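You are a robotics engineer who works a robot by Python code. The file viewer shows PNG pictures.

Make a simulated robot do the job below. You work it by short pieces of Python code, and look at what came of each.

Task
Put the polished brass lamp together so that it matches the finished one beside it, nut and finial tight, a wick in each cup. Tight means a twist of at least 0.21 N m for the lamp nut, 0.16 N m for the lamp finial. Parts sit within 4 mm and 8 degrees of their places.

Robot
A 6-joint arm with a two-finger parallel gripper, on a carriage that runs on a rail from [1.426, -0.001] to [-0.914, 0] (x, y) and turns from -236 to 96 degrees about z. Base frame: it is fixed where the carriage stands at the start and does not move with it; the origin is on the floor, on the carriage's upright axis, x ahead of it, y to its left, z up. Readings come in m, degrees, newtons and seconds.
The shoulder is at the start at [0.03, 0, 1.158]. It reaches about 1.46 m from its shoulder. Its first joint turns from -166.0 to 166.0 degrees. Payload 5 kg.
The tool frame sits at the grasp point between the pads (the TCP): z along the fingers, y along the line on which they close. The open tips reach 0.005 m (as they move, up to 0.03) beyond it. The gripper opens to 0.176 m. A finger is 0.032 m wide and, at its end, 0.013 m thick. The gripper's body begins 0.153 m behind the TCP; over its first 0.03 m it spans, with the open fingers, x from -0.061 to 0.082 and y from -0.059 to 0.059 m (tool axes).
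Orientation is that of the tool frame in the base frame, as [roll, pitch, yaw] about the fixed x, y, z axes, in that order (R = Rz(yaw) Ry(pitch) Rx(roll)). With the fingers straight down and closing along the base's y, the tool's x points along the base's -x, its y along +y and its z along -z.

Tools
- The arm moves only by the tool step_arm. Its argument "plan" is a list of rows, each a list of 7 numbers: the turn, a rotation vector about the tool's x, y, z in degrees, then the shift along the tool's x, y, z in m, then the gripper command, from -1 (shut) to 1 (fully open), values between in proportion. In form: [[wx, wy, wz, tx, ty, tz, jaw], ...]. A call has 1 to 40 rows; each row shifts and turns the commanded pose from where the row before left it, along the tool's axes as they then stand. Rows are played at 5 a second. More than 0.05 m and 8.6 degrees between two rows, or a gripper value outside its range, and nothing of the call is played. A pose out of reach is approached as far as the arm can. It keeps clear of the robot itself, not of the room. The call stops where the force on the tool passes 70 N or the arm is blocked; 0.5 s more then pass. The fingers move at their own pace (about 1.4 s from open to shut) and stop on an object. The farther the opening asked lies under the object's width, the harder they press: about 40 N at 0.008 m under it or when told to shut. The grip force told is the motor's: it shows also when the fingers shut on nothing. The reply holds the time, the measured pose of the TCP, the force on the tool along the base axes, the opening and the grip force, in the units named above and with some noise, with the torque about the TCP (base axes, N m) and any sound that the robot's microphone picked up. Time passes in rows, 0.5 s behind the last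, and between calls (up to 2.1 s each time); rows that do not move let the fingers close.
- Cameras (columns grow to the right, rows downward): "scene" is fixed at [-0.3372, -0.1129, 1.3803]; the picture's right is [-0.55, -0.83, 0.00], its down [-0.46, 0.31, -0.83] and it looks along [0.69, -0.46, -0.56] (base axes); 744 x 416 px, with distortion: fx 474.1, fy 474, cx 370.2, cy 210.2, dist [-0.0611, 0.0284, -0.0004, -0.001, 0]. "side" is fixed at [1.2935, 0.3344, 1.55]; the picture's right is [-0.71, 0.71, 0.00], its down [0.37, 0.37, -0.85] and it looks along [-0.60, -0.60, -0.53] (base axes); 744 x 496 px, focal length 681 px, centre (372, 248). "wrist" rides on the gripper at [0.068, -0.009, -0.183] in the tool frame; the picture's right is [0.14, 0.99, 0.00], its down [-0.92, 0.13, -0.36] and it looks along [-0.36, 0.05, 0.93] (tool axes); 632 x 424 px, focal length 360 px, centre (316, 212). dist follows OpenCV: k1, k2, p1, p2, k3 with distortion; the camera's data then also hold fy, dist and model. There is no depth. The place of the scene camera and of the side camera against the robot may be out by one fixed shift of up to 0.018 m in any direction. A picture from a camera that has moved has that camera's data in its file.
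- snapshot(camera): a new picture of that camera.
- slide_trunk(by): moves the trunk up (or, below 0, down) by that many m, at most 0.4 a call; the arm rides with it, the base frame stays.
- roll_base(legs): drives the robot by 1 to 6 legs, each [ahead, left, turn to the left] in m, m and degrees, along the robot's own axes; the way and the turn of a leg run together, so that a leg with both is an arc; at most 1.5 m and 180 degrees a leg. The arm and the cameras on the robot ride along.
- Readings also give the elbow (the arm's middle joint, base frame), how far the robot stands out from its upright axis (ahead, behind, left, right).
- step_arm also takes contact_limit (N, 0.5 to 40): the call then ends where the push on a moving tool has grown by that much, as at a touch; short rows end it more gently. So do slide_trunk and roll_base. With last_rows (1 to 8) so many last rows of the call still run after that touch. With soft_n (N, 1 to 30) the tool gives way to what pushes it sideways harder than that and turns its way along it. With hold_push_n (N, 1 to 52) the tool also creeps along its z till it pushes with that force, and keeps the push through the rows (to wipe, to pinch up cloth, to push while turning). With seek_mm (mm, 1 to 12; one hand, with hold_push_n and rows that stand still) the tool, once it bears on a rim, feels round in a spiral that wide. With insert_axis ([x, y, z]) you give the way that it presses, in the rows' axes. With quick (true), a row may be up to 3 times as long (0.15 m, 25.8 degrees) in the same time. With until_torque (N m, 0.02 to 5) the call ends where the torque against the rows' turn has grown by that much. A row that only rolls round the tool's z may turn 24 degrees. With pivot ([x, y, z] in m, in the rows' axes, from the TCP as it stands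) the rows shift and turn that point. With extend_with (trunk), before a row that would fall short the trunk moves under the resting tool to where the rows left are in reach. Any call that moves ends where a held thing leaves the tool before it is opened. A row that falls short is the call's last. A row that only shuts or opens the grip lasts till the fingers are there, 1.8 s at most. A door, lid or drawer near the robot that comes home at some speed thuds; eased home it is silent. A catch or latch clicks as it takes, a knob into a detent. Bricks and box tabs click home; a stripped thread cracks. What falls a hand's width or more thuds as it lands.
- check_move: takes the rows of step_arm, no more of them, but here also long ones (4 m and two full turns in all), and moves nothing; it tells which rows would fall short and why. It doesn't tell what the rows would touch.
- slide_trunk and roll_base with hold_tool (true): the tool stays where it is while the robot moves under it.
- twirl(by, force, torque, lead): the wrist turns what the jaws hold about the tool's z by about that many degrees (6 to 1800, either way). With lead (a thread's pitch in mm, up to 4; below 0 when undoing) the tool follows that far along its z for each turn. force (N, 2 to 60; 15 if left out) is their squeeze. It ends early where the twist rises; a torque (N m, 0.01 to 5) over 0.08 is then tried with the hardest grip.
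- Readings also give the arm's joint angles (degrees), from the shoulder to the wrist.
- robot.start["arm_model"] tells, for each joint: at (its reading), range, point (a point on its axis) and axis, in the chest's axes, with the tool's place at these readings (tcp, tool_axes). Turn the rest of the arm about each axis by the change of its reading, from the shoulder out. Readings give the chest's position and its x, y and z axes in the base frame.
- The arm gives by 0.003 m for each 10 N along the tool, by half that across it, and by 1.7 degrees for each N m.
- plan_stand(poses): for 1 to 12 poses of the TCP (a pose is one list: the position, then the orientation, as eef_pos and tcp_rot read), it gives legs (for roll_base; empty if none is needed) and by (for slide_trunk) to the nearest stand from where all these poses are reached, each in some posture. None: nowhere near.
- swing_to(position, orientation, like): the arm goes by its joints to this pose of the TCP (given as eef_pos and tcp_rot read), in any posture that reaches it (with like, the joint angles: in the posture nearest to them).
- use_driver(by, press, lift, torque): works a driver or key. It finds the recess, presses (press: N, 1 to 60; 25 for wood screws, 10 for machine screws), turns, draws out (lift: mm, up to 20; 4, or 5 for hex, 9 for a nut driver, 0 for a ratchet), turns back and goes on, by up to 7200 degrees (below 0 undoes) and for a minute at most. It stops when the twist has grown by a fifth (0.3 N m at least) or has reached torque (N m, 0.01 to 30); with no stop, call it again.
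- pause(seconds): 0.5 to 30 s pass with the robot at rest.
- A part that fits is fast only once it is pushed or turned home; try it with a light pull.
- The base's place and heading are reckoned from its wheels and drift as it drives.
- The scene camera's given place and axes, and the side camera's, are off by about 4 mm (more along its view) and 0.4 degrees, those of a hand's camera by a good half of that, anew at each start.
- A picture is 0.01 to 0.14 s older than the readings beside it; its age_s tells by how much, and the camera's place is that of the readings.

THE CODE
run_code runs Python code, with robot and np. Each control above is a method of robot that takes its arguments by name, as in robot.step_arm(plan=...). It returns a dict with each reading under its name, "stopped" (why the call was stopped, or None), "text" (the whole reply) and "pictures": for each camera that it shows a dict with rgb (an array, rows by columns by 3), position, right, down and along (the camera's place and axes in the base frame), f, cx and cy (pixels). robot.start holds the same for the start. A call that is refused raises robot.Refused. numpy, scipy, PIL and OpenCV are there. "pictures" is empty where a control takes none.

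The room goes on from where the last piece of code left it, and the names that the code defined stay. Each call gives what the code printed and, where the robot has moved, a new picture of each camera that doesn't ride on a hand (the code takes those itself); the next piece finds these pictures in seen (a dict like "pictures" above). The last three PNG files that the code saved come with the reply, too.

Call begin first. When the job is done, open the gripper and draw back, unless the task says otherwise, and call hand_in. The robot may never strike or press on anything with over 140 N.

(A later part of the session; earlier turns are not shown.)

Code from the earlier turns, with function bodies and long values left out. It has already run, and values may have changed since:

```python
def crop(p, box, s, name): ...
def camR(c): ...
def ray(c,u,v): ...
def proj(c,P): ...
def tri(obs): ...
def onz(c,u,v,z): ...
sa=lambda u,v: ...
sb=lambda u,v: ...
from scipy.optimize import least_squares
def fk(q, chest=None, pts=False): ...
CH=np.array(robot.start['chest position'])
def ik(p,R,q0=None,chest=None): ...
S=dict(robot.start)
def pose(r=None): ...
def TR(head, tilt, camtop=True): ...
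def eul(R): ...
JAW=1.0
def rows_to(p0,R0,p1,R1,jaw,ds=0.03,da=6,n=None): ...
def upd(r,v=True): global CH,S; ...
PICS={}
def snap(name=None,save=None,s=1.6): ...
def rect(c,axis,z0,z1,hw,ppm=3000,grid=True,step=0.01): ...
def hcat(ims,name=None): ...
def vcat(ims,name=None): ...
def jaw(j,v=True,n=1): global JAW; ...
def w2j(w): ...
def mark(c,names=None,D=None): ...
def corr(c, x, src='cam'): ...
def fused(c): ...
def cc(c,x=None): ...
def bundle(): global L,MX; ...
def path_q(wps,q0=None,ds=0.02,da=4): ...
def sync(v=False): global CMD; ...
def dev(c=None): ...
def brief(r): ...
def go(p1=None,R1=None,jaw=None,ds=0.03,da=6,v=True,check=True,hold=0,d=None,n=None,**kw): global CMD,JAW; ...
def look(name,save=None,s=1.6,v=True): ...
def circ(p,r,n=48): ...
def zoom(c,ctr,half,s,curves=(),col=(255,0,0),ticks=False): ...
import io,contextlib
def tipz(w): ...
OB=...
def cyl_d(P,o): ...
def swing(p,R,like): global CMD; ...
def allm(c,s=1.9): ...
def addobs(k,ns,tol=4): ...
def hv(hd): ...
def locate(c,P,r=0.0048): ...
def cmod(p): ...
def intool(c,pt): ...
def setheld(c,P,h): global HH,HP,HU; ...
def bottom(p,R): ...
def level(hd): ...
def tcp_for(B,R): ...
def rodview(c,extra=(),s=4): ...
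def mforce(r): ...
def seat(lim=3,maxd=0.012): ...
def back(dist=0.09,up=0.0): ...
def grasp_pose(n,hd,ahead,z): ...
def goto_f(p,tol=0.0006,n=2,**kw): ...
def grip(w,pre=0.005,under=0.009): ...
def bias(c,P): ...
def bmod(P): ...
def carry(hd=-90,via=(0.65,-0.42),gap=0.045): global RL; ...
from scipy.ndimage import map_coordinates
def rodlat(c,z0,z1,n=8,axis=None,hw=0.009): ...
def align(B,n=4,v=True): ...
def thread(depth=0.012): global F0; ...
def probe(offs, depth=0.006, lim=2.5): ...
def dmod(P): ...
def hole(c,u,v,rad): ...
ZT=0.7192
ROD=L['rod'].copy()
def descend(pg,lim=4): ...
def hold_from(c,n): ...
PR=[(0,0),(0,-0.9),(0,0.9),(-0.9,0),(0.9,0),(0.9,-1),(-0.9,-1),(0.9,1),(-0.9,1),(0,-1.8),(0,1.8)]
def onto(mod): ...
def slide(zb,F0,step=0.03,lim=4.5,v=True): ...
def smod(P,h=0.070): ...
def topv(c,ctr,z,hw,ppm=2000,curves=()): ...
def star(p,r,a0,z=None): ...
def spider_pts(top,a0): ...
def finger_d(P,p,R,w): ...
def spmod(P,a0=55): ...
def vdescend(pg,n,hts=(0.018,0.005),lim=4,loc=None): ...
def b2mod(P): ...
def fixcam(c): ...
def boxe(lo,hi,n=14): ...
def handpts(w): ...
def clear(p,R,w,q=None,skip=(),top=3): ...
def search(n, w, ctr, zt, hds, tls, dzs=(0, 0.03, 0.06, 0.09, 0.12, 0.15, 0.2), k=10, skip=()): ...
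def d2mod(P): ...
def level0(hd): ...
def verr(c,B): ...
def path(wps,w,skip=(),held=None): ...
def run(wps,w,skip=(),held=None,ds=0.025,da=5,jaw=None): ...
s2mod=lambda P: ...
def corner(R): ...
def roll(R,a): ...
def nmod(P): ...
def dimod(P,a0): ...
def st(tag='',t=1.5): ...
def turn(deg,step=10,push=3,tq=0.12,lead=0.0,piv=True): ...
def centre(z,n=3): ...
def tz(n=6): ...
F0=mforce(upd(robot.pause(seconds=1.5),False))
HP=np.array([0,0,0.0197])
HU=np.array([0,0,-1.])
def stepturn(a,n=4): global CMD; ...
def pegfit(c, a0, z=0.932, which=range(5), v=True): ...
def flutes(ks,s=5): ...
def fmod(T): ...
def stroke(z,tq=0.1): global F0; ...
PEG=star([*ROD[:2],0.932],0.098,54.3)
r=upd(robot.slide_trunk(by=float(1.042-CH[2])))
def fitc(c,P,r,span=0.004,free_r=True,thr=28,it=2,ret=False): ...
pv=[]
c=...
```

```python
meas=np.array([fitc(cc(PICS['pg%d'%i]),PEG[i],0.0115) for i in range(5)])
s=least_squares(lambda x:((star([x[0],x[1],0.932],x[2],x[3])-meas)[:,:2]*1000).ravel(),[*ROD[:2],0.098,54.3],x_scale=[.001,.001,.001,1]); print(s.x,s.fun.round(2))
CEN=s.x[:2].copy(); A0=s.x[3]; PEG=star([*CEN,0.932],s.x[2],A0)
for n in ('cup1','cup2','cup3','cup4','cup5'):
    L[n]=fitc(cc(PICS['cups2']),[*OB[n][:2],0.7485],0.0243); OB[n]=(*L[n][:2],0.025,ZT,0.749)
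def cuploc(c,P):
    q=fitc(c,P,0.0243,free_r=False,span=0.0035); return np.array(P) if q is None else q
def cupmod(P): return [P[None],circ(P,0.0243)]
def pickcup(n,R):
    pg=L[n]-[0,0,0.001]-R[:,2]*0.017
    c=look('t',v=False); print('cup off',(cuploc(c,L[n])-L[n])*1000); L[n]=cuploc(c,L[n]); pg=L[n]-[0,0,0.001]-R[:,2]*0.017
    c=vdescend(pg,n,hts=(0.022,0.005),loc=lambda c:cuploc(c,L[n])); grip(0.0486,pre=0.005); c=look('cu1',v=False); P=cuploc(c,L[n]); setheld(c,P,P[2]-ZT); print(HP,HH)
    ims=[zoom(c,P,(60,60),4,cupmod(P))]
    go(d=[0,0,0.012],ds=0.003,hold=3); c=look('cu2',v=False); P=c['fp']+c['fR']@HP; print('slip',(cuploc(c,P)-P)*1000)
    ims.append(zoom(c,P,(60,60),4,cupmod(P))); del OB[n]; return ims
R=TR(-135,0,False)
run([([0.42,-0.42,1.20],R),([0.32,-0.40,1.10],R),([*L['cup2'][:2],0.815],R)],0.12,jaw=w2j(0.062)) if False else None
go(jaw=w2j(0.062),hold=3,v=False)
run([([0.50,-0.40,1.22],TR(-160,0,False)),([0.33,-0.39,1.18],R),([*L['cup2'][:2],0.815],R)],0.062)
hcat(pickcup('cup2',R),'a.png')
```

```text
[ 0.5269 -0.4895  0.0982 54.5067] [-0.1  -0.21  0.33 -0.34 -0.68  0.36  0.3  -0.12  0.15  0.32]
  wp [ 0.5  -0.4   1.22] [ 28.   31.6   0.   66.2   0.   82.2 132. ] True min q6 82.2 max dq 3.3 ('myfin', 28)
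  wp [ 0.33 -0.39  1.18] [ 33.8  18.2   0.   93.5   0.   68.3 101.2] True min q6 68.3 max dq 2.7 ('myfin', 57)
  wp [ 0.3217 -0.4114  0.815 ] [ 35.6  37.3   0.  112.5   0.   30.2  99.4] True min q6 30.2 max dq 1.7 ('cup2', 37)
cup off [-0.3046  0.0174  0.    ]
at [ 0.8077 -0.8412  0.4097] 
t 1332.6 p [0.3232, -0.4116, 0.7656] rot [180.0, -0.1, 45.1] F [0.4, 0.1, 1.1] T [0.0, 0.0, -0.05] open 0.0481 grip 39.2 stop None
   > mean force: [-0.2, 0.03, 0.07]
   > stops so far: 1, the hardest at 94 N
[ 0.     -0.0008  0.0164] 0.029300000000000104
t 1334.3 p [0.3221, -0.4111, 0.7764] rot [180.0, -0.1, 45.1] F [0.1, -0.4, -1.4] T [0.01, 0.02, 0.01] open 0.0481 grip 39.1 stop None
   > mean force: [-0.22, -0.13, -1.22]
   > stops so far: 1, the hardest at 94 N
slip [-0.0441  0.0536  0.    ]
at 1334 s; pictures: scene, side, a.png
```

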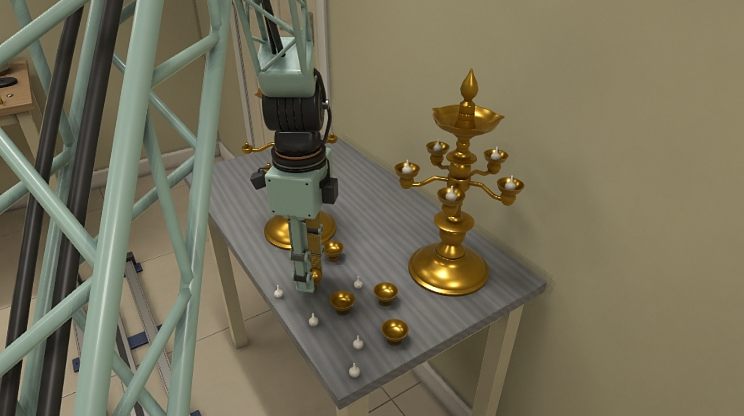

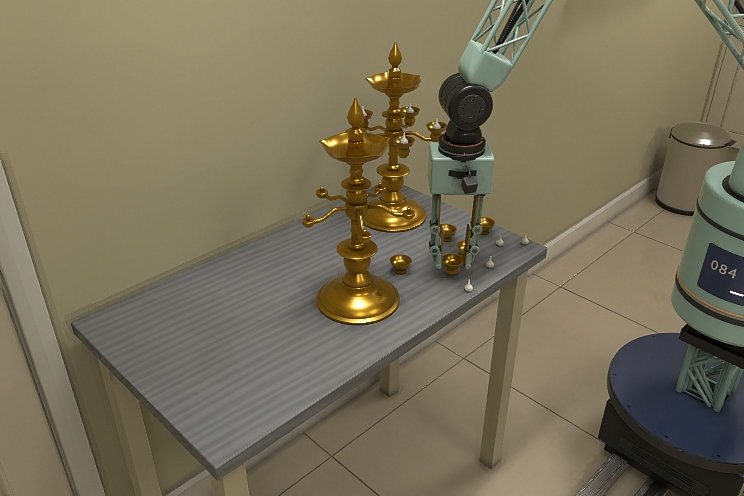

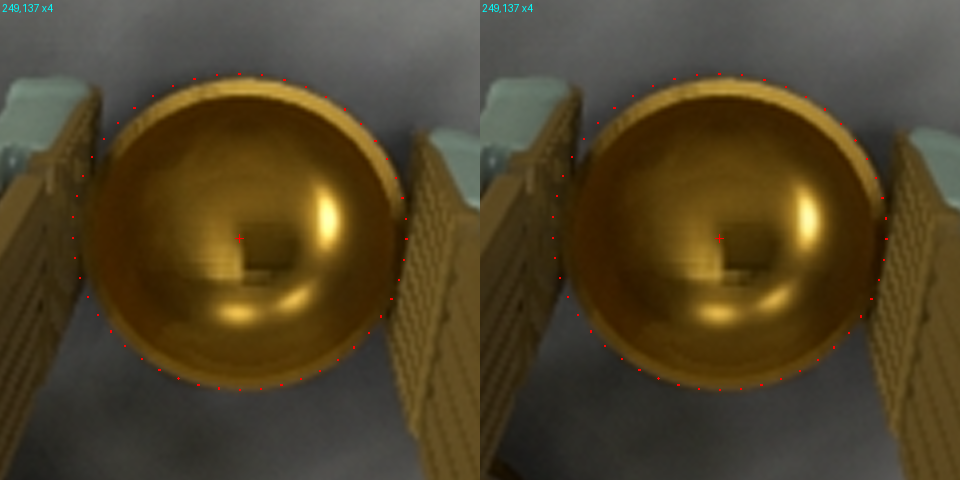

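```python
def cuploc(c,P):
    q=fitc(c,P,0.0237,free_r=False,span=0.0035); return np.array(P) if q is None else q
def cupmod(P): return [P[None],circ(P,0.0237)]
def refine_cup():
    global HP
    c=look('t',v=False); P=cuploc(c,c['fp']+c['fR']@HP); HP=c['fR'].T@(P-c['fp']); print('HP',HP); HP[1]=0.3*HP[1]
refine_cup(); sync()
def lev(hd):
    t=np.degrees(np.arccos(np.clip(-HU[2],-1,1)))
    return level0(hd) if t<3 else level(hd)
def pegpose(i,gap,dh=0):
    a=A0+72*i; hd=(a+180+dh+215)%360-215; R=lev(hd); return tcp_for(PEG[i]+[0,0,gap],R),R,hd
ph,RL,hd=pegpose(4,0.03); print(ph,hd)
run([([0.32,-0.38,0.90],CMD[1]),([0.40,-0.29,1.01],CMD[1]),([0.62,-0.31,1.02],lev(-150)),([0.68,-0.45,1.02],lev(-180)),(ph+0.02*hv(hd+180),RL),(ph,RL)],0.048,held=0.024,ds=0.022)
c=look('cp4'); P=c['fp']+c['fR']@HP
zoom(c,P,(110,110),3.5,cupmod(P)+[circ(PEG[4],0.0115),PEG[4][None]]).save('a.png')
```

```text
HP [-0.0002 -0.0001  0.0164]
[ 0.6207 -0.5191  1.0077] -197.49333192566348
  wp [ 0.32 -0.38  0.9 ] [ 33.6  30.2   0.  112.8   0.2  36.9 101.2] True min q6 27.6 max dq 1.3 ('held-wick1', 27)
  wp [ 0.4  -0.29  1.01] [ 24.   25.6   0.  104.1   0.1  50.1 110.9] True min q6 38.1 max dq 1.3 ('peg1', 66)
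  wp [ 0.62 -0.31  1.02] [ 19.6  42.5   0.   69.9   0.   67.5 130.4] True min q6 51.1 max dq 2.8 ('mydish', 68)
  wp [ 0.68 -0.45  1.02] [ 25.8  55.6   0.   42.2  -0.   82.1 154.2] True min q6 68.5 max dq 3.5 ('held-peg0', 48)
  wp [ 0.6398 -0.5251  1.0077] [ 30.5  55.7   0.   43.5  -0.   80.7 167. ] True min q6 80.7 max dq 2.2 ('held-peg4', 20)
  wp [ 0.6207 -0.5191  1.0077] [ 30.7  52.8   0.   49.7  -0.   77.4 166.8] True min q6 77.4 max dq 3.2 ('mydish', 14)
   eef-cmd [-0.9  0.1 -1.7] [ 0.06  0.05 -0.01] fused-cmd [-0.7 -0.3 -1.4] [-0.05  0.05 -0.03] q [30.7, 52.9, 0.0, 49.7, -0.1, 77.3, 166.8]
at 1345 s; pictures: scene, side, a.png
```

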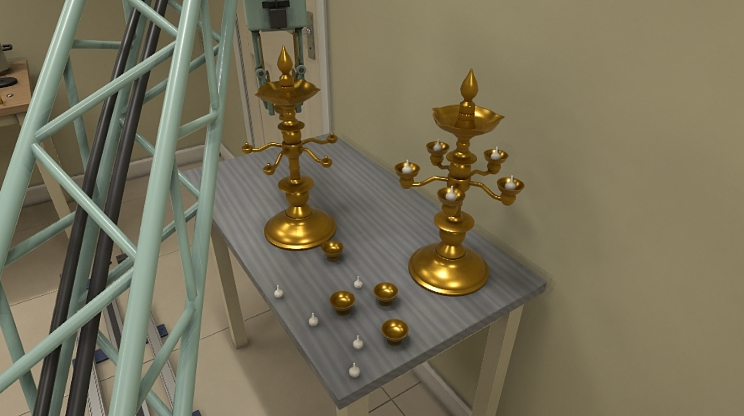

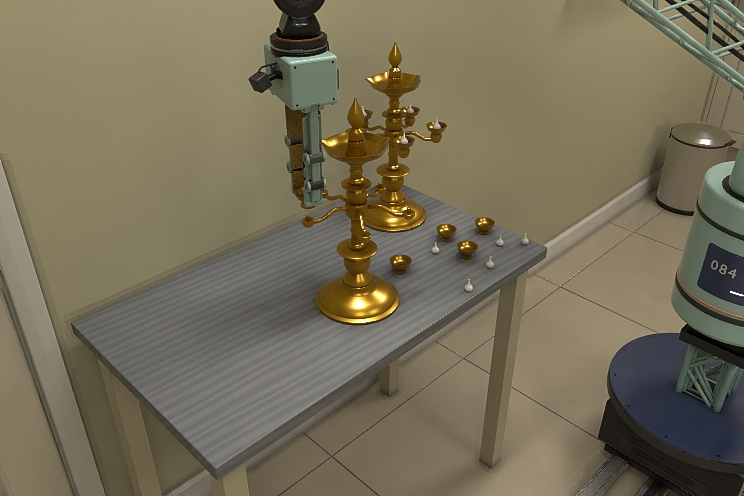

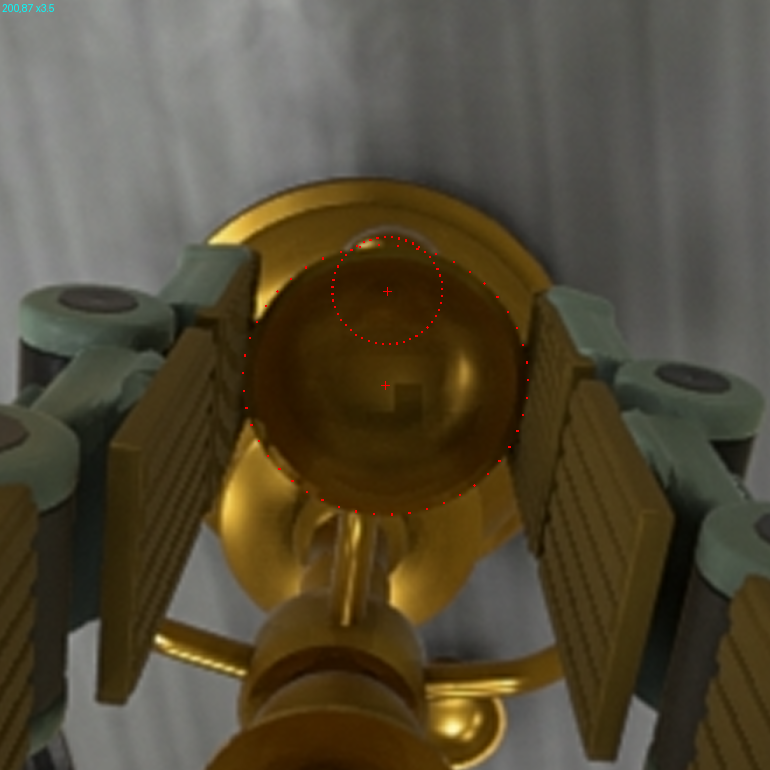

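```python
def lower_cup(i,lim=2.5):
    global F0
    B=PEG[i].copy(); B[2]=0.9465
    c=look('t',v=False); e=verr(c,B+[0,0,0.001]); go(d=e,ds=0.005,hold=2,v=False,contact_limit=4)
    c=align(B,n=3); F0=mforce(upd(robot.pause(seconds=1.5),False))
    with contextlib.redirect_stdout(io.StringIO()): r=go(d=[0,0,-0.02],ds=0.0008,contact_limit=lim,hold=2,v=False)
    F=st('touch' if r['stopped'] else 'free',1.0); c=look('t',v=False); b=bottom(c['fp'],c['fR']); print('  off',((b-PEG[i])*1000).round(1)); return b,F
b,F=lower_cup(4)
sd=robot.snapshot(camera='side')['pictures']['side']; zoom(sd,(312,208),(30,30),12).save('a.png')
```

```text
align err [ 0.06  0.69 -1.86]
  align err [-0.66 -0.65 -0.12]
  align err [-0.76 -0.75  0.23]
touch b [ 0.6214 -0.5189  0.939 ] cmdz 0.9846 F [-0.05 -0.35  0.01] T [-0.03, -0.01, 0.0] open 0.0481 q7 166.9
  off [0.8 0.1 7. ]
at 1355 s; pictures: scene, side, a.png
```

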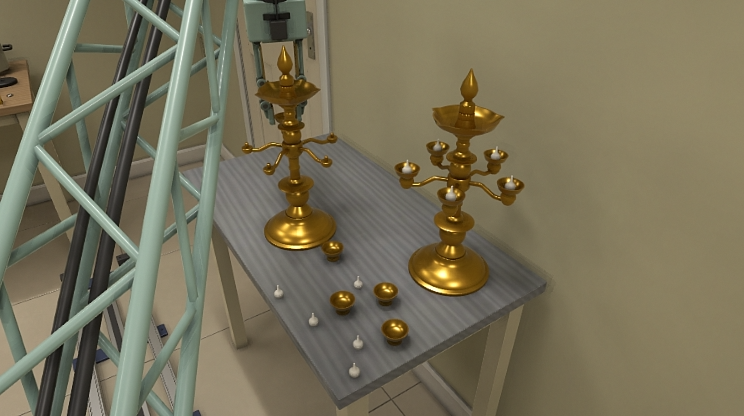

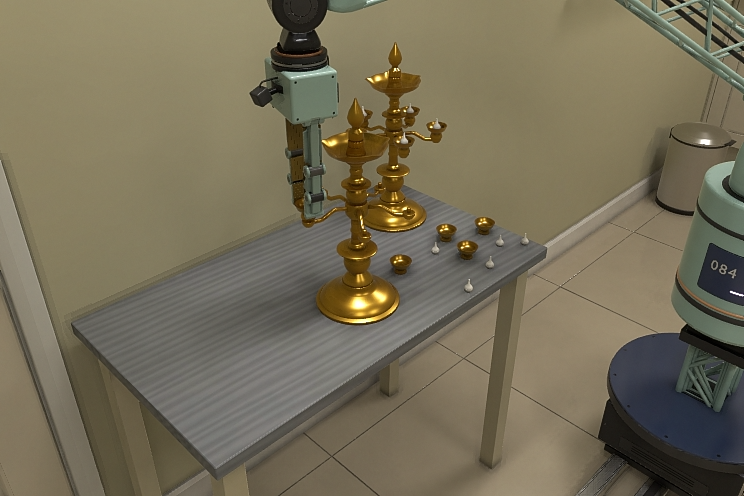

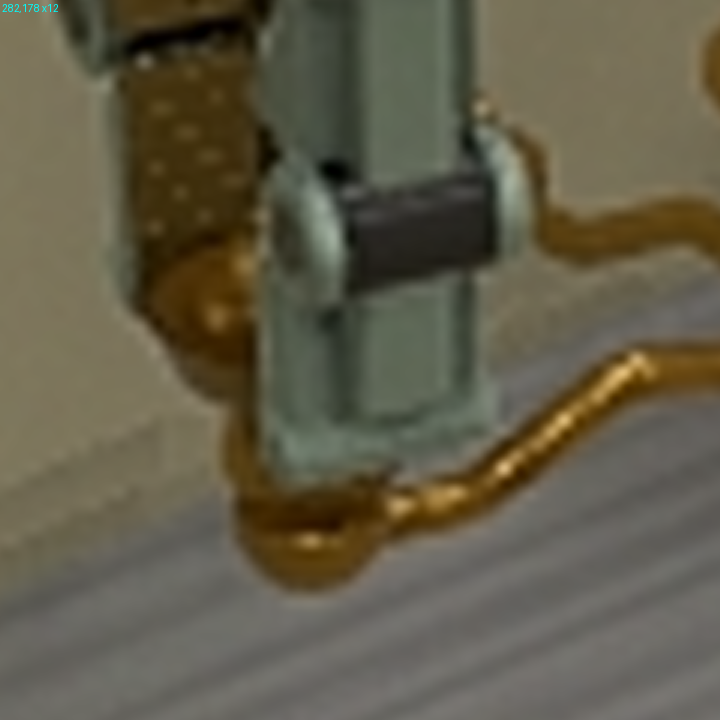

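```python
def probe_peg(i,offs,ztop=0.939,lim=2.5):
    base=[]; B=np.array([*PEG[i][:2],ztop])
    for o in offs:
        c=look('t',v=False); base.append(CMD[0]+verr(c,B)); t=np.mean(base,0)
        go([*CMD[0][:2],t[2]+0.003],v=False,check=False); go([t[0]+o[0]/1000,t[1]+o[1]/1000,t[2]+0.002],v=False,check=False,hold=2)
        r=upd(robot.step_arm(plan=rows_to(*CMD,CMD[0]-[0,0,0.008],CMD[1],JAW,ds=0.0007)+[[0,0,0,0,0,0,JAW]]*2,contact_limit=lim),False)
        c=sync(); c=look('t',v=False); e=-verr(c,B)*1000
        print('  probe',o,'at',e.round(2),'stopped' if r['stopped'] else 'free',r['contact_force'])
        if not r['stopped'] or e[2]<-2.5: return True
    return False
ok=probe_peg(4,PR[:5]); print(ok)
```

```text
probe (0, 0) at [ 0.55 -0.14 -0.32] stopped [0.3, -0.7, -1.3]
  probe (0, -0.9) at [-0.23 -1.14 -0.71] stopped [0.6, 0.3, -1.8]
  probe (0, 0.9) at [-1.18  1.13  2.33] stopped [0.0, 1.0, -0.1]
  probe (-0.9, 0) at [ 0.65  0.42 -6.19] free [-0.4, -0.1, -1.1]
True
at 1368 s; pictures: scene, side
```

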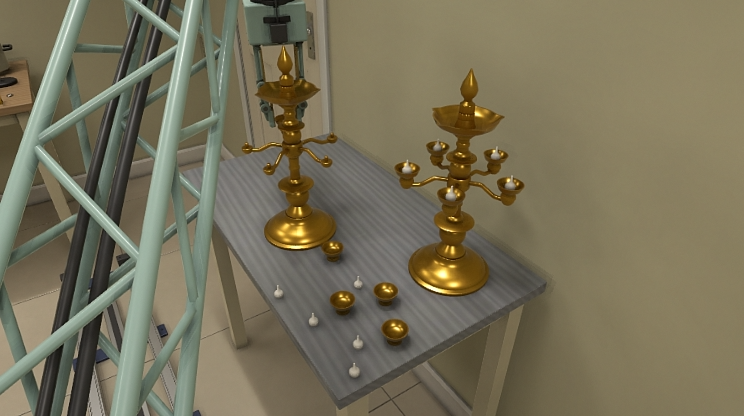

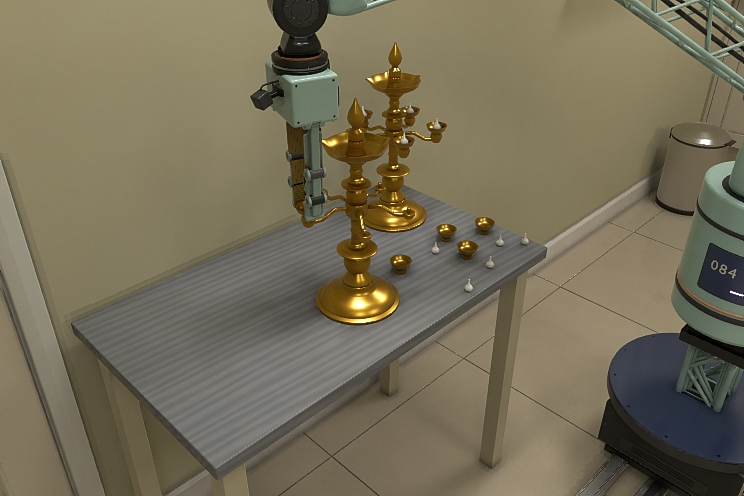

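```python
for k in range(12):
    go(d=[0,0,-0.0006],v=False,check=False); F=st('down',1.0)
    if F[2]>6: break
for k in range(6):
    go(d=[0,0,0.0007],v=False,check=False); F=st('up',1.0)
    if F[2]<-2: break
```

```text
down b [ 0.6212 -0.5186  0.9325] cmdz 0.9779 F [ 0.15 -0.1  -0.08] T [0.01, -0.03, 0.02] open 0.0481 q7 166.9
down b [ 0.6204 -0.5186  0.9316] cmdz 0.9773 F [ 1.08 -0.98  0.2 ] T [0.0, 0.11, 0.06] open 0.0481 q7 166.9
heard: snap
down b [ 0.6205 -0.5186  0.9315] cmdz 0.9767 F [ 0.88 -0.96  3.48] T [-0.06, 0.05, 0.02] open 0.0481 q7 166.8
down b [ 0.6211 -0.5192  0.9319] cmdz 0.9761 F [ 3.43 -2.36  3.06] T [-0.03, 0.0, 0.07] open 0.0481 q7 166.7
down b [ 0.6211 -0.519   0.9319] cmdz 0.9755 F [ 3.5  -2.15  5.49] T [-0.02, 0.0, 0.1] open 0.0481 q7 166.7
down b [ 0.6211 -0.519   0.9319] cmdz 0.9749 F [ 3.39 -2.14  5.07] T [-0.03, -0.02, 0.13] open 0.0481 q7 166.7
down b [ 0.6211 -0.519   0.9318] cmdz 0.9743 F [ 3.44 -2.42  7.21] T [-0.02, -0.02, 0.07] open 0.0481 q7 166.7
up b [ 0.6216 -0.5184  0.9312] cmdz 0.9750 F [ 3.26 -2.06  5.05] T [0.02, -0.01, 0.12] open 0.0481 q7 166.6
up b [ 0.6214 -0.5187  0.9313] cmdz 0.9757 F [ 4.22 -0.59  3.02] T [0.04, -0.1, 0.04] open 0.0481 q7 166.7
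up b [ 0.6212 -0.5194  0.9322] cmdz 0.9764 F [ 4.1  -0.86  2.55] T [0.03, -0.09, 0.0] open 0.0481 q7 166.7
up b [ 0.6211 -0.5194  0.9323] cmdz 0.9771 F [ 3.71 -1.99  0.82] T [0.03, -0.08, 0.02] open 0.0481 q7 166.8
up b [ 0.6212 -0.5193  0.9323] cmdz 0.9778 F [ 3.16 -2.38 -0.99] T [-0.02, -0.1, 0.03] open 0.0481 q7 166.7
up b [ 0.6211 -0.5192  0.9323] cmdz 0.9785 F [ 3.56 -2.12 -0.83] T [-0.01, -0.05, 0.1] open 0.0481 q7 166.7
at 1386 s; pictures: scene, side
```

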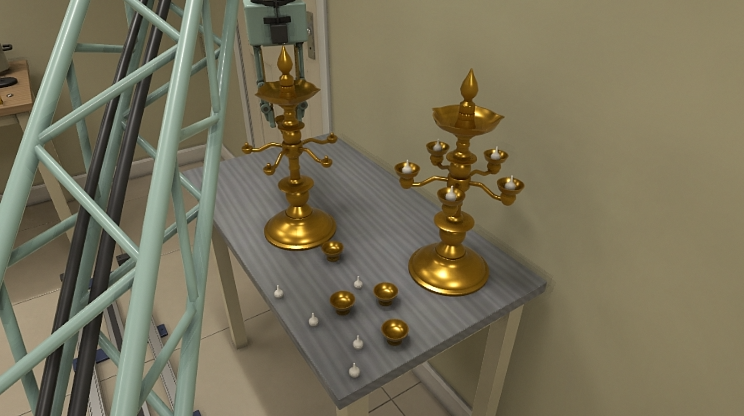

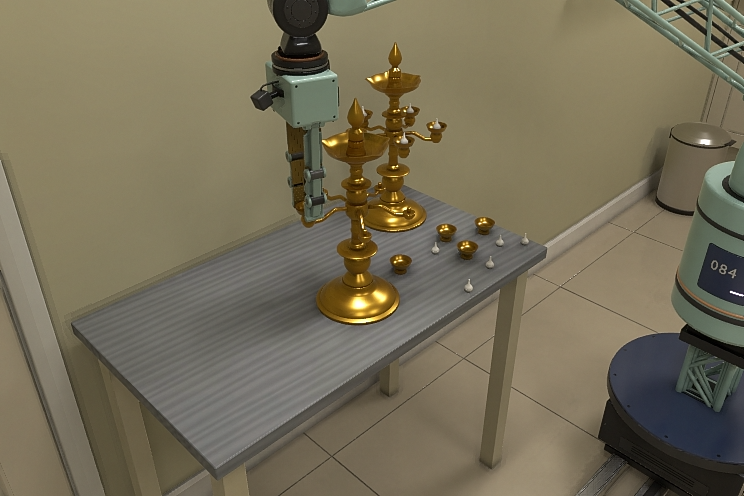

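```python
HEARD=[]
def upd(r,v=True):
    global S,CH
    S=r; CH=np.array(r['chest position'])
    h=[l for l in r['text'].split('\n') if l.startswith('heard')]
    if h: HEARD.append((r.get('time_s'),h[0]))
    if v: brief(r)
    elif h: print('   >>',h)
    return r
def leave(i,w=0.064):
    jaw(w2j(w),n=2,v=False); sync(); out=hv(A0+72*i)
    r=go(d=[0,0,0.032]+out*0.004,ds=0.004,contact_limit=4,v=False); assert not r['stopped']
    go(d=out*0.022+[0,0,0.012],ds=0.012,v=False,hold=2); OB['mycup%d'%i]=(*PEG[i][:2],0.025,0.93,0.962)
    c=look('mc%d'%i,v=False); P=PEG[i]+[0,0,0.0288]; return zoom(c,P,(70,70),4,cupmod(P))
go(d=[0,0,-0.001],v=False,check=False); leave(4).save('a.png')
search('cup3',0.06,L['cup3']-[0,0,0.001],0.017,range(-180,180,10),(0,),k=4)
search('cup5',0.06,L['cup5']-[0,0,0.001],0.017,range(-180,180,10),(0,),k=4)
```

```text
cup3 -100 0 [('wick5', 26), ('wick3', 29)] [ 41.5  38.9   0.  119.7  -0.   21.3  58.5] True
cup3 -90 0 [('wick3', 26), ('wick5', 33)] [ 41.5  38.9   0.  119.7  -0.   21.3  48.5] True
cup3 -80 0 [('wick3', 26), ('cup4', 33)] [ 41.5  38.9   0.  119.7  -0.   21.3  38.5] True
cup3 80 0 [('wick5', 26), ('wick3', 29)] [  41.5   38.9    0.   119.7   -0.    21.3 -121.5] True
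cup5 -70 0 [('wick3', 26), ('cup4', 28)] [ 51.3  36.9   0.  126.2  -0.   16.9  18.7] True
cup5 -150 0 [('cup4', 20), ('wick3', 26)] [ 51.3  36.9   0.  126.2  -0.   16.9  98.7] True
cup5 -80 0 [('cup4', 20), ('wick3', 31)] [ 51.3  36.9   0.  126.2  -0.   16.9  28.7] True
cup5 30 0 [('cup4', 20), ('wick3', 26)] [ 51.3  36.9   0.  126.2  -0.   16.9 -81.3] True
at 1390 s; pictures: scene, side, a.png
```

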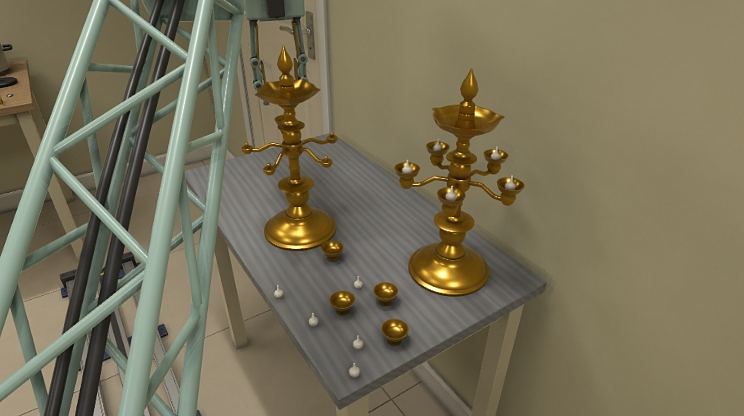

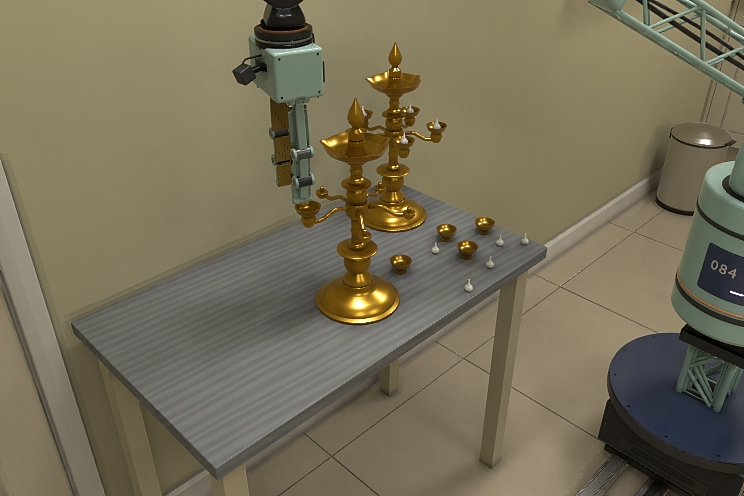

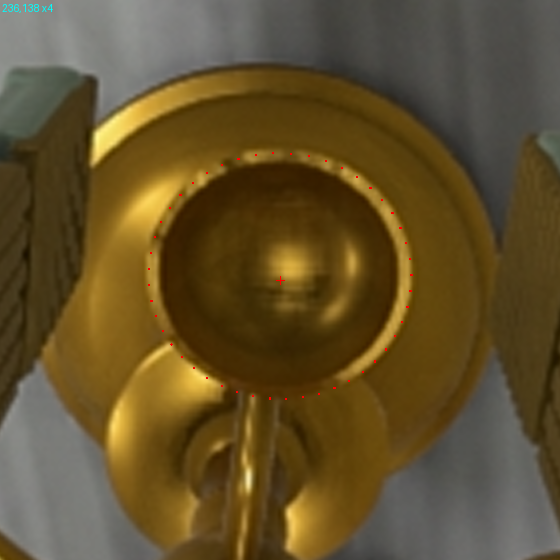

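```python
D=lambda hd:TR(hd,0,False)
run([([0.68,-0.45,1.03],D(-180)),([0.62,-0.31,1.04],D(-130)),([0.40,-0.29,1.03],D(-30)),([0.26,-0.40,1.0],D(50)),([*L['cup3'][:2],0.88],D(85)),([*L['cup3'][:2],0.815],D(85))],0.064,jaw=w2j(0.062),da=7)
ims=pickcup('cup3',D(85)); refine_cup(); sync()
ph,RL,hd=pegpose(3,0.03); print(ph,hd)
run([([0.245,-0.43,0.88],CMD[1]),([0.30,-0.45,1.05],RL),([0.39,-0.60,1.05],RL),([0.48,-0.635,1.04],RL),(ph+0.02*hv(hd+180),RL),(ph,RL)],0.048,held=0.024,ds=0.022)
c=look('cp3'); P=c['fp']+c['fR']@HP
ims[0]=zoom(c,P,(80,80),3,cupmod(P)+[circ(PEG[3],0.0115),PEG[3][None]]); hcat(ims,'a.png')
```

```text
wp [ 0.68 -0.45  1.03] [ 25.8  55.6   0.   40.9   0.   83.5 154.2] True min q6 83.0 max dq 2.2 ('mycup4', 31)
  wp [ 0.62 -0.31  1.04] [ 19.5  42.    0.   68.4   0.   69.6 110.5] True min q6 69.6 max dq 3.4 ('mycup4', 48)
  wp [ 0.4  -0.29  1.03] [ 24.   24.7   0.  102.8   0.   52.5   6. ] True min q6 52.5 max dq 4.3 ('peg0', 94)
  wp [ 0.26 -0.4   1.  ] [ 38.   21.6   0.  112.8   0.   45.6 -88. ] True min q6 45.6 max dq 4.8 ('peg1', 106)
  wp [ 0.2407 -0.4353  0.88  ] [  41.5   29.9    0.   117.1    0.    33.  -126.5] True min q6 33.0 max dq 4.3 ('refcup0', 83)
  wp [ 0.2407 -0.4353  0.815 ] [  41.5   34.8    0.   118.9    0.    26.3 -126.5] True min q6 26.3 max dq 1.4 ('cup3', 37)
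cup off [ 0.9609 -2.4395  0.    ]
at [0.3668 0.0659 0.0611] 
t 1410.5 p [0.2416, -0.4374, 0.7637] rot [179.8, -0.2, -95.2] F [-0.2, -0.4, -0.2] T [-0.02, -0.01, 0.01] open 0.0476 grip 34.6 stop None
   > mean force: [0.08, -0.21, 0.14]
   > stops so far: 1, the hardest at 94 N
[ 0.     -0.0003  0.0161] 0.029300000000000104
t 1412.2 p [0.2419, -0.437, 0.7757] rot [179.8, -0.2, -95.2] F [-0.7, -0.2, -1.1] T [-0.03, 0.0, -0.02] open 0.0476 grip 34.4 stop None
   > mean force: [-0.27, 0.18, -1.21]
   > stops so far: 1, the hardest at 94 N
slip [0.003  0.0097 0.    ]
HP [ 0.     -0.0003  0.0161]
[ 0.5278 -0.5876  1.0074] 90.50666807433652
  wp [ 0.245 -0.43   0.88 ] [  40.7   29.9    0.   117.2   -0.6   33.  -125. ] True min q6 24.1 max dq 1.5 ('held-wick2', 31)
  wp [ 0.3  -0.45  1.05] [  39.1   23.6    0.   101.8   -0.3   54.6 -129.4] True min q6 34.8 max dq 1.9 ('refd', 93)
  wp [ 0.39 -0.6   1.05] [  43.    37.3    0.    76.6   -0.3   66.2 -133.4] True min q6 55.3 max dq 2.4 ('mydish', 50)
  wp [ 0.48  -0.635  1.04 ] [  40.9   46.6    0.    59.    -0.2   74.4 -131.3] True min q6 67.2 max dq 2.9 ('mydish', 46)
  wp [ 0.5279 -0.6076  1.0074] [  37.8   49.5    0.    56.8   -0.2   73.7 -128.3] True min q6 73.7 max dq 0.7 ('held-peg3', 20)
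  wp [ 0.5278 -0.5876  1.0074] [  36.9   48.1    0.    59.7   -0.2   72.1 -127.3] True min q6 72.1 max dq 1.5 ('mydish', 13)
   eef-cmd [-0.3 -2.  -1.5] [ 0.28 -0.25 -0.11] fused-cmd [ 0.2 -1.2 -1.2] [ 0.23 -0.23 -0.14] q [37.0, 48.3, 0.0, 59.6, 0.1, 72.1, -127.5]
at 1421 s; pictures: scene, side, a.png
```

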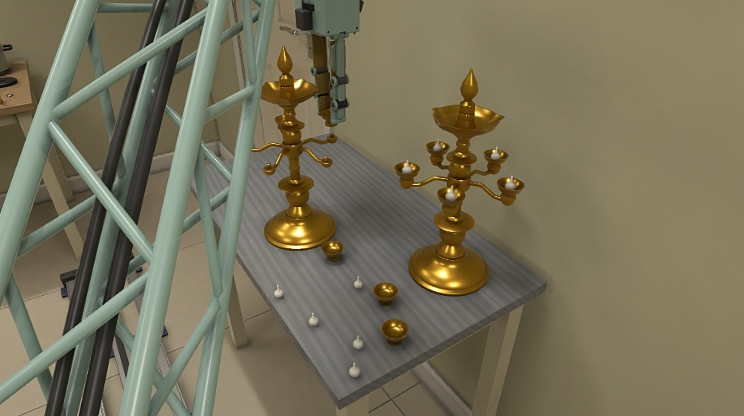

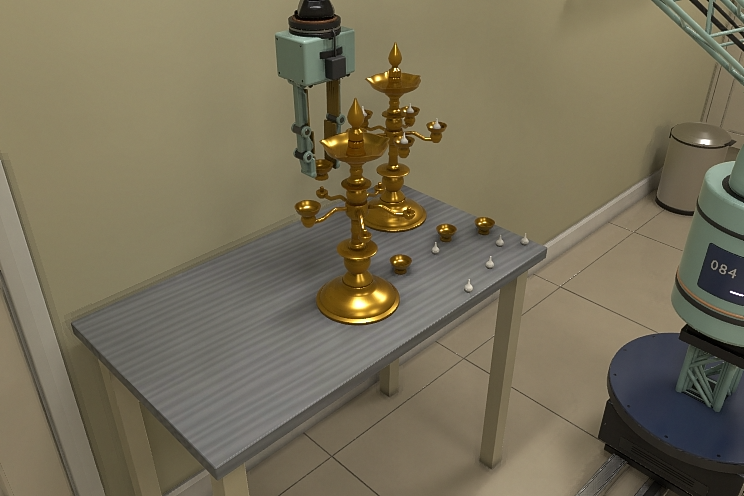

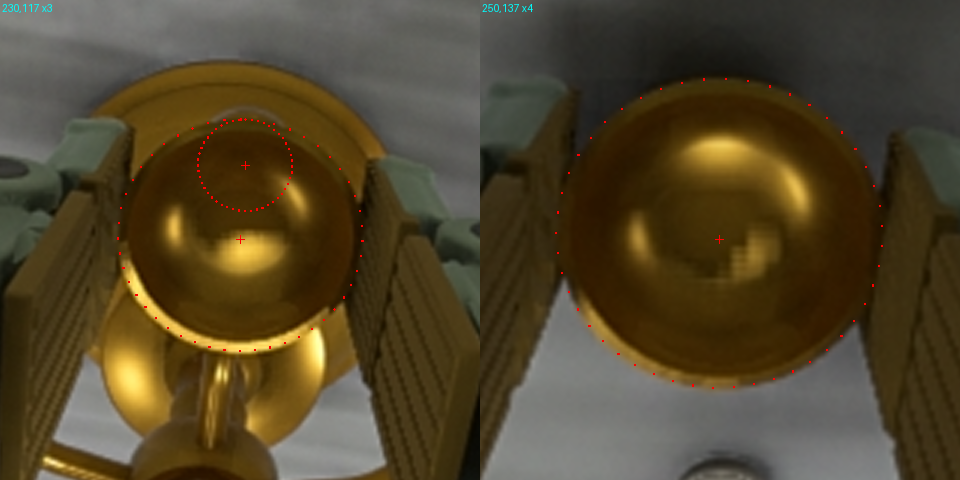

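```python
def press_home():
    n0=len(HEARD); F=mforce(S)-F0
    for k in range(20):
        lat=np.clip(F[:2]*0.00012,-3e-4,3e-4)*(np.linalg.norm(F[:2])>1)
        go(d=[*lat,-0.0007],v=False,check=False); F=mforce(upd(robot.pause(seconds=0.8),False))-F0
        if (len(HEARD)>n0 and F[2]>2) or F[2]>7: break
    F=st('home',1.0); return HEARD[n0:]
def fitcup(i):
    n0=len(HEARD); b,F=lower_cup(i)
    if b[2]>0.9362:
        assert probe_peg(i,PR), 'no hole'
    press_home(); print('heard',HEARD[n0:]); c=look('t',v=False); b=bottom(c['fp'],c['fR'])
    assert b[2]<0.9335 and len(HEARD)>n0
    go(d=[0,0,0.001],v=False,check=False); return leave(i)
fitcup(3).save('a.png')
```

```text
align err [ 0.22 -0.48 -1.87]
  align err [-0.77  0.03 -0.77]
  align err [-0.52 -0.04 -0.01]
touch b [ 0.5271 -0.5874  0.9396] cmdz 0.9850 F [ 0.39 -0.33 -0.06] T [-0.02, 0.0, 0.0] open 0.0476 q7 -127.5
  off [-0.7  0.2  7.6]
  probe (0, 0) at [ 0.67 -0.63 -7.1 ] free [0.6, 0.2, -2.4]
   >> ['heard: snap']
home b [ 0.5276 -0.5878  0.9318] cmdz 0.9745 F [-0.78  0.37  3.7 ] T [-0.03, 0.13, 0.06] open 0.0476 q7 -127.5
heard [(1439.3, 'heard: snap')]
at 1446 s; pictures: scene, side, a.png
```

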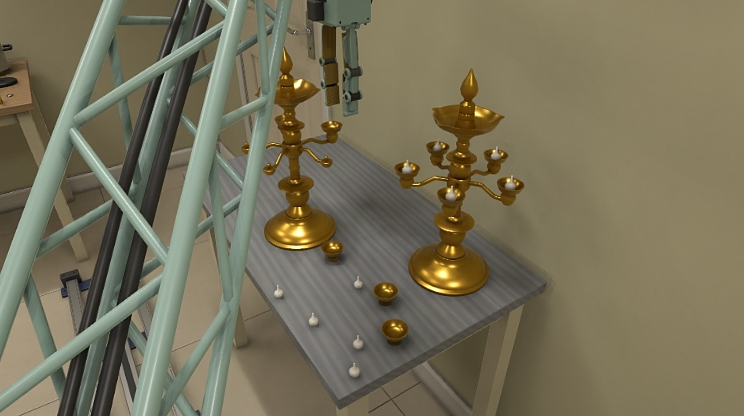

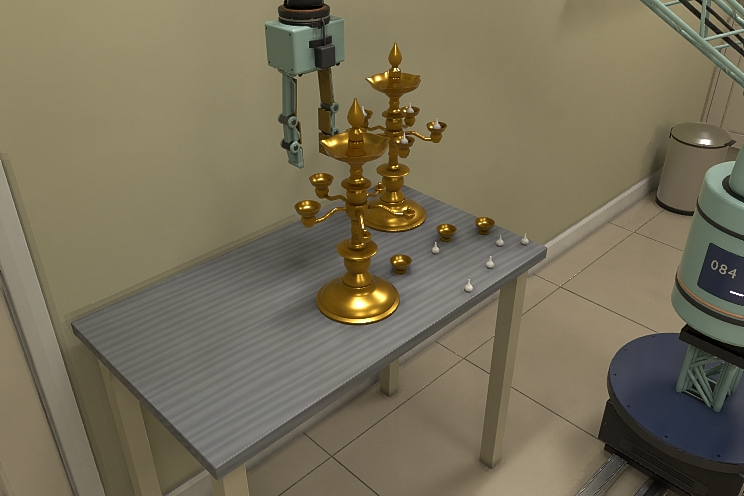

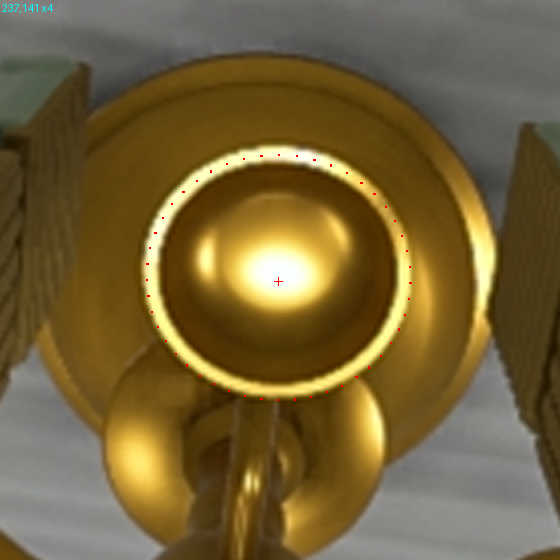

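```python
run([([0.48,-0.635,1.05],D(90)),([0.39,-0.60,1.06],D(90)),([0.30,-0.45,1.06],D(40)),([0.16,-0.44,1.03],D(-50)),([*L['cup5'][:2],0.9],D(-70)),([*L['cup5'][:2],0.815],D(-70))],0.064,jaw=w2j(0.062),da=7)
ims=pickcup('cup5',D(-70)); refine_cup(); sync()
ph,RL,hd=pegpose(0,0.03); print(ph,hd)
run([([0.13,-0.465,0.86],CMD[1]),([0.30,-0.36,1.02],lev(-90)),([0.50,-0.30,1.02],RL),(ph+0.03*hv(hd+180),RL),(ph,RL)],0.048,held=0.024,ds=0.022)
ims[0]=fitcup(0); hcat(ims,'a.png')
search('cup1',0.06,L['cup1']-[0,0,0.001],0.017,range(-180,180,15),(-22,-14,14,22),dzs=(0,0.025,0.05),k=14)
search('cup4',0.06,L['cup4']-[0,0,0.001],0.017,range(-180,180,15),(0,),k=4)
```

```text
wp [ 0.48  -0.635  1.05 ] [  40.9   46.4    0.    58.1    0.    75.5 -130.9] True min q6 75.4 max dq 0.9 ('mycup3', 34)
  wp [ 0.39 -0.6   1.06] [  43.1   37.     0.    75.8    0.    67.2 -133.1] True min q6 67.2 max dq 3.0 ('mydish', 43)
  wp [ 0.3  -0.45  1.06] [ 39.2  23.2   0.  101.1   0.   55.6 -79.2] True min q6 55.6 max dq 4.2 ('mydish', 48)
  wp [ 0.16 -0.44  1.03] [ 46.9  16.5   0.  116.7   0.   46.8   3.1] True min q6 46.8 max dq 3.7 ('refcup0', 94)
  wp [ 0.1275 -0.474   0.9   ] [ 51.3  25.5   0.  122.7   0.   31.8  18.7] True min q6 31.8 max dq 1.6 ('refcup1', 87)
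  wp [ 0.1275 -0.474   0.815 ] [ 51.3  32.4   0.  125.3  -0.   22.2  18.7] True min q6 22.2 max dq 1.7 ('cup5', 37)
cup off [-0.079  -0.6801  0.    ]
at [ 0.3133 -0.1906  0.5047] 
t 1463.7 p [0.1274, -0.4754, 0.7651] rot [-180.0, -0.1, 110.2] F [0.6, -0.1, 0.1] T [0.01, 0.0, 0.02] open 0.0483 grip 32.1 stop None
   > mean force: [-0.01, 0.04, -0.01]
   > stops so far: 1, the hardest at 94 N
[ 0.0003 -0.0001  0.0164] 0.029300000000000104
t 1465.4 p [0.1276, -0.4753, 0.7758] rot [-180.0, -0.1, 110.2] F [0.1, 0.2, -0.9] T [0.0, -0.02, 0.02] open 0.0483 grip 31.2 stop None
   > mean force: [-0.13, 0.04, -1.24]
   > stops so far: 1, the hardest at 94 N
slip [0.0038 0.0645 0.    ]
HP [ 0.0004 -0.0001  0.0164]
[ 0.5837 -0.4099  1.0077] -125.49333192566348
  wp [ 0.13  -0.465  0.86 ] [ 50.6  28.4   0.  124.7   0.1  27.   19.1] True min q6 19.7 max dq 1.5 ('wick3', 29)
  wp [ 0.3  -0.36  1.02] [ 33.1  21.2   0.  110.4   0.1  48.5  56.8] True min q6 28.1 max dq 2.2 ('refcup1', 71)
  wp [ 0.5  -0.3   1.02] [ 21.8  32.5   0.   89.8   0.1  57.7 103.7] True min q6 49.0 max dq 3.5 ('peg1', 68)
  wp [ 0.6011 -0.3855  1.0077] [ 24.3  43.9   0.   68.5   0.1  67.6 101.1] True min q6 58.7 max dq 2.7 ('held-peg0', 20)
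  wp [ 0.5837 -0.4099  1.0077] [26.1 43.4  0.  69.6  0.1 67.  99.3] True min q6 67.0 max dq 0.9 ('mydish', 14)
  align err [ 0.03  0.39 -1.02]
  align err [-0.47  0.22 -0.27]
  align err [-0.04 -0.46 -0.14]
touch b [ 0.5839 -0.4092  0.9321] cmdz 0.9778 F [1.8  2.17 1.12] T [0.07, 0.07, -0.01] open 0.0483 q7 99.4
  off [0.  0.4 0.1]
home b [ 0.584  -0.4092  0.9319] cmdz 0.9743 F [0.46 0.76 7.68] T [0.06, 0.07, -0.02] open 0.0483 q7 99.4
heard [(1484.9, 'heard: snap')]
cup1 -15 22 [('base', 29), ('peg2', 41)] [  42.2   42.5    0.   115.3   76.2   10.1 -101.5] True
cup1 165 -22 [('peg2', 23), ('base', 29)] [ 42.2  42.5   0.  115.3  76.2  10.1  78.6] True
cup1 -180 -22 [('refcup0', 21), ('peg2', 22)] [ 44.4  43.4   0.  112.6  63.   17.1  75.8] True
cup1 0 22 [('refcup0', 21), ('peg2', 37)] [  44.4   43.4    0.   112.6   63.    17.1 -104.2] True
cup1 -30 22 [('base', 20), ('base2', 36)] [ 39.5  42.1   0.  116.7 -81.8  -3.6  73. ] True
cup1 150 -22 [('base', 20), ('peg2', 24)] [ 39.5  42.1   0.  116.7 -81.9  -3.6 253.1] False
cup1 -15 14 [('peg2', 17), ('base', 29)] [ 40.5  43.2   0.  109.5  22.6  15.7 -46.7] True
cup1 -30 14 [('peg2', 16), ('base', 20)] [ 38.9  42.9   0.  110.4   9.5  13.  -17.9] True
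cup1 -45 22 [('base', 15), ('base2', 28)] [ 36.6  42.1   0.  116.7  79.5  -3.2 -71.6] True
cup1 135 -22 [('base', 15), ('peg2', 22)] [  36.6   42.1    0.   116.7   79.6   -3.2 -251.7] False
cup1 -45 14 [('base', 14), ('peg2', 17)] [ 37.1  42.9   0.  110.4  -8.5  12.9  16. ] True
cup1 -60 22 [('base', 13), ('base2', 20)] [ 33.8  42.5   0.  115.4 -77.1   9.7 101.4] True
cup1 0 14 [('peg2', 13), ('refcup0', 21)] [ 41.9  43.8   0.  107.8  28.1  20.1 -67.7] True
cup1 120 -22 [('base', 13), ('peg2', 18)] [ 33.8  42.5   0.  115.4 -77.1   9.8 -78.6] True
cup4 -135 0 [('refcup1', 15), ('refd', 17)] [ 47.8  40.7   0.  114.5  -0.   24.8  87.2] True
cup4 -150 0 [('refcup1', 12), ('refd', 17)] [ 47.8  40.7   0.  114.5  -0.   24.8 102.2] True
cup4 -120 0 [('refcup0', 11), ('refd', 18)] [ 47.8  40.7   0.  114.5  -0.   24.8  72.2] True
cup4 -90 0 [('wick5', 11), ('refcup1', 13)] [ 47.8  40.7   0.  114.5  -0.   24.8  42.2] True
at 1497 s; pictures: scene, side, a.png
```

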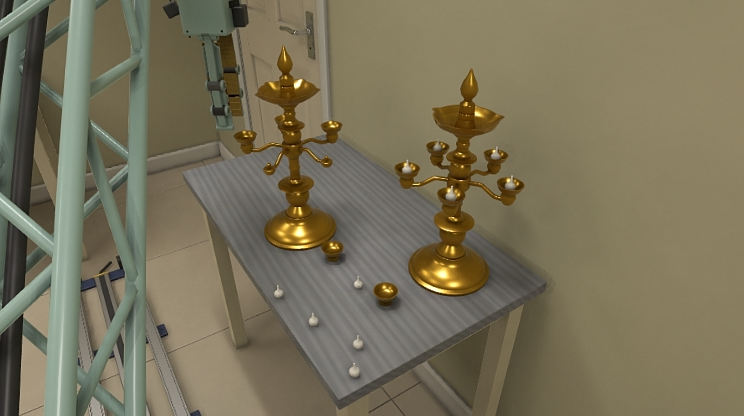

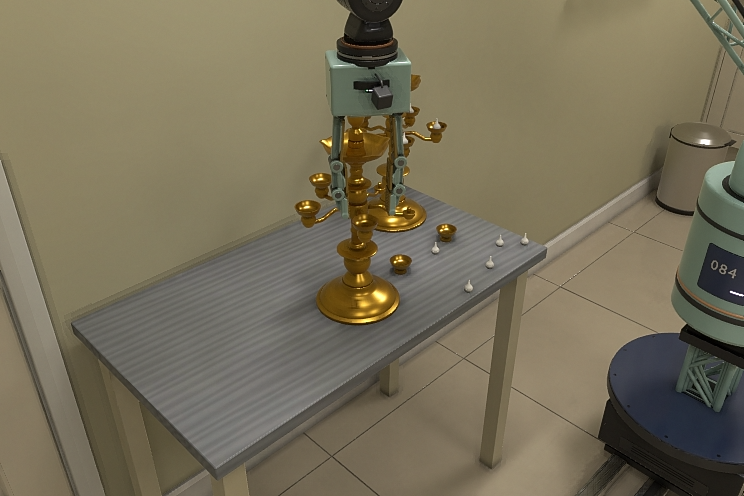

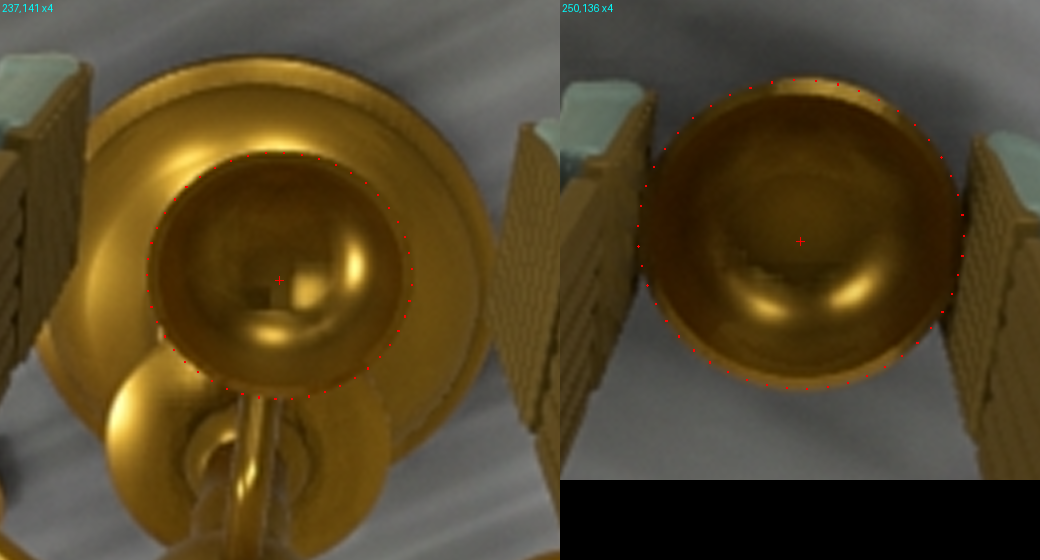

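```python
import inspect
sync(); print(CMD[0],S['joint angles'])
print(path([((0.50,-0.30,1.03),D(-80)),((0.32,-0.36,1.0),D(-30))],0.064))
```

```text
[ 0.5985 -0.3885  1.0188] [24.5, 43.6, 0.0, 68.0, -0.2, 68.4, 101.0]
  wp [ 0.5  -0.3   1.03] [21.7 32.1  0.  89.2  0.  58.7 58.3] True min q6 58.7 max dq 3.6 ('mycup0', 28)
  wp [ 0.32 -0.36  1.  ] [ 32.2  23.4   0.  109.5   0.   47.1  -2.2] True min q6 47.1 max dq 4.8 ('peg1', 82)
True
at 1497 s; pictures: none, as the robot has not moved
```

```python
run([((0.50,-0.30,1.03),D(-80)),((0.32,-0.36,1.0),D(-30))],0.064)
c=look('v1',save='v1.png'); 
search('cup1',0.062,L['cup1']-[0,0,0.001],0.017,[-60,-45,-30,-15,0],[8,14,22,28],k=14)
```

```text
wp [ 0.5  -0.3   1.03] [21.7 32.1  0.  89.2  0.  58.7 58.3] True min q6 58.7 max dq 3.6 ('mycup0', 28)
  wp [ 0.32 -0.36  1.  ] [ 32.2  23.4   0.  109.5   0.   47.1  -2.2] True min q6 47.1 max dq 4.8 ('peg1', 82)
   eef-cmd [-1.9  0.8  0. ] [ 0.21 -0.24  0.2 ] fused-cmd [-1.9  0.  -0.2] [ 0.17 -0.26  0.19] q [32.4, 23.3, 0.0, 109.7, 0.4, 46.8, -2.9]
cup1 -15 22 [('peg2', 24), ('arm2', 46)] [  42.2   42.5    0.   115.3   76.2   10.1 -101.5] True
cup1 -15 28 [('peg2', 23), ('arm2', 45)] [ 43.5  42.6   0.  119.2 -62.3 -14.6  36. ] True
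cup1 -30 28 [('base', 21), ('base2', 35)] [ 39.9  42.1   0.  121.1 -23.4 -11.8  14.1] True
cup1 -30 22 [('base', 20), ('base2', 36)] [ 39.5  42.1   0.  116.7 -81.8  -3.6  73. ] True
cup1 -15 14 [('peg2', 17), ('base', 29)] [ 40.5  43.2   0.  109.5  22.6  15.7 -46.7] True
cup1 -45 28 [('base', 16), ('base2', 28)] [ 36.1  42.1   0.  121.1  20.9 -11.7 -12.7] True
cup1 -30 14 [('peg2', 16), ('base', 20)] [ 38.9  42.9   0.  110.4   9.5  13.  -17.9] True
cup1 -45 22 [('base', 15), ('base2', 27)] [ 36.6  42.1   0.  116.7  79.5  -3.2 -71.6] True
cup1 0 22 [('peg2', 14), ('arm2', 45)] [  44.4   43.4    0.   112.6   63.    17.1 -104.2] True
cup1 0 28 [('peg2', 14), ('arm2', 44)] [  46.4   43.6    0.   115.8   88.8   19.9 -131.5] True
cup1 -45 14 [('base', 13), ('peg2', 17)] [ 37.1  42.9   0.  110.4  -8.5  12.9  16. ] True
cup1 0 14 [('peg2', 13), ('refcup0', 21)] [ 41.9  43.8   0.  107.8  28.1  20.1 -67.7] True
cup1 -60 22 [('peg2', 9), ('arm2', 18)] [ 33.8  42.5   0.  115.4 -77.1   9.7 101.4] True
cup1 -60 28 [('peg2', 9), ('arm2', 17)] [ 32.6  42.6   0.  119.4  60.4 -14.4 -35. ] True
at 1502 s; pictures: scene, side, v1.png
```

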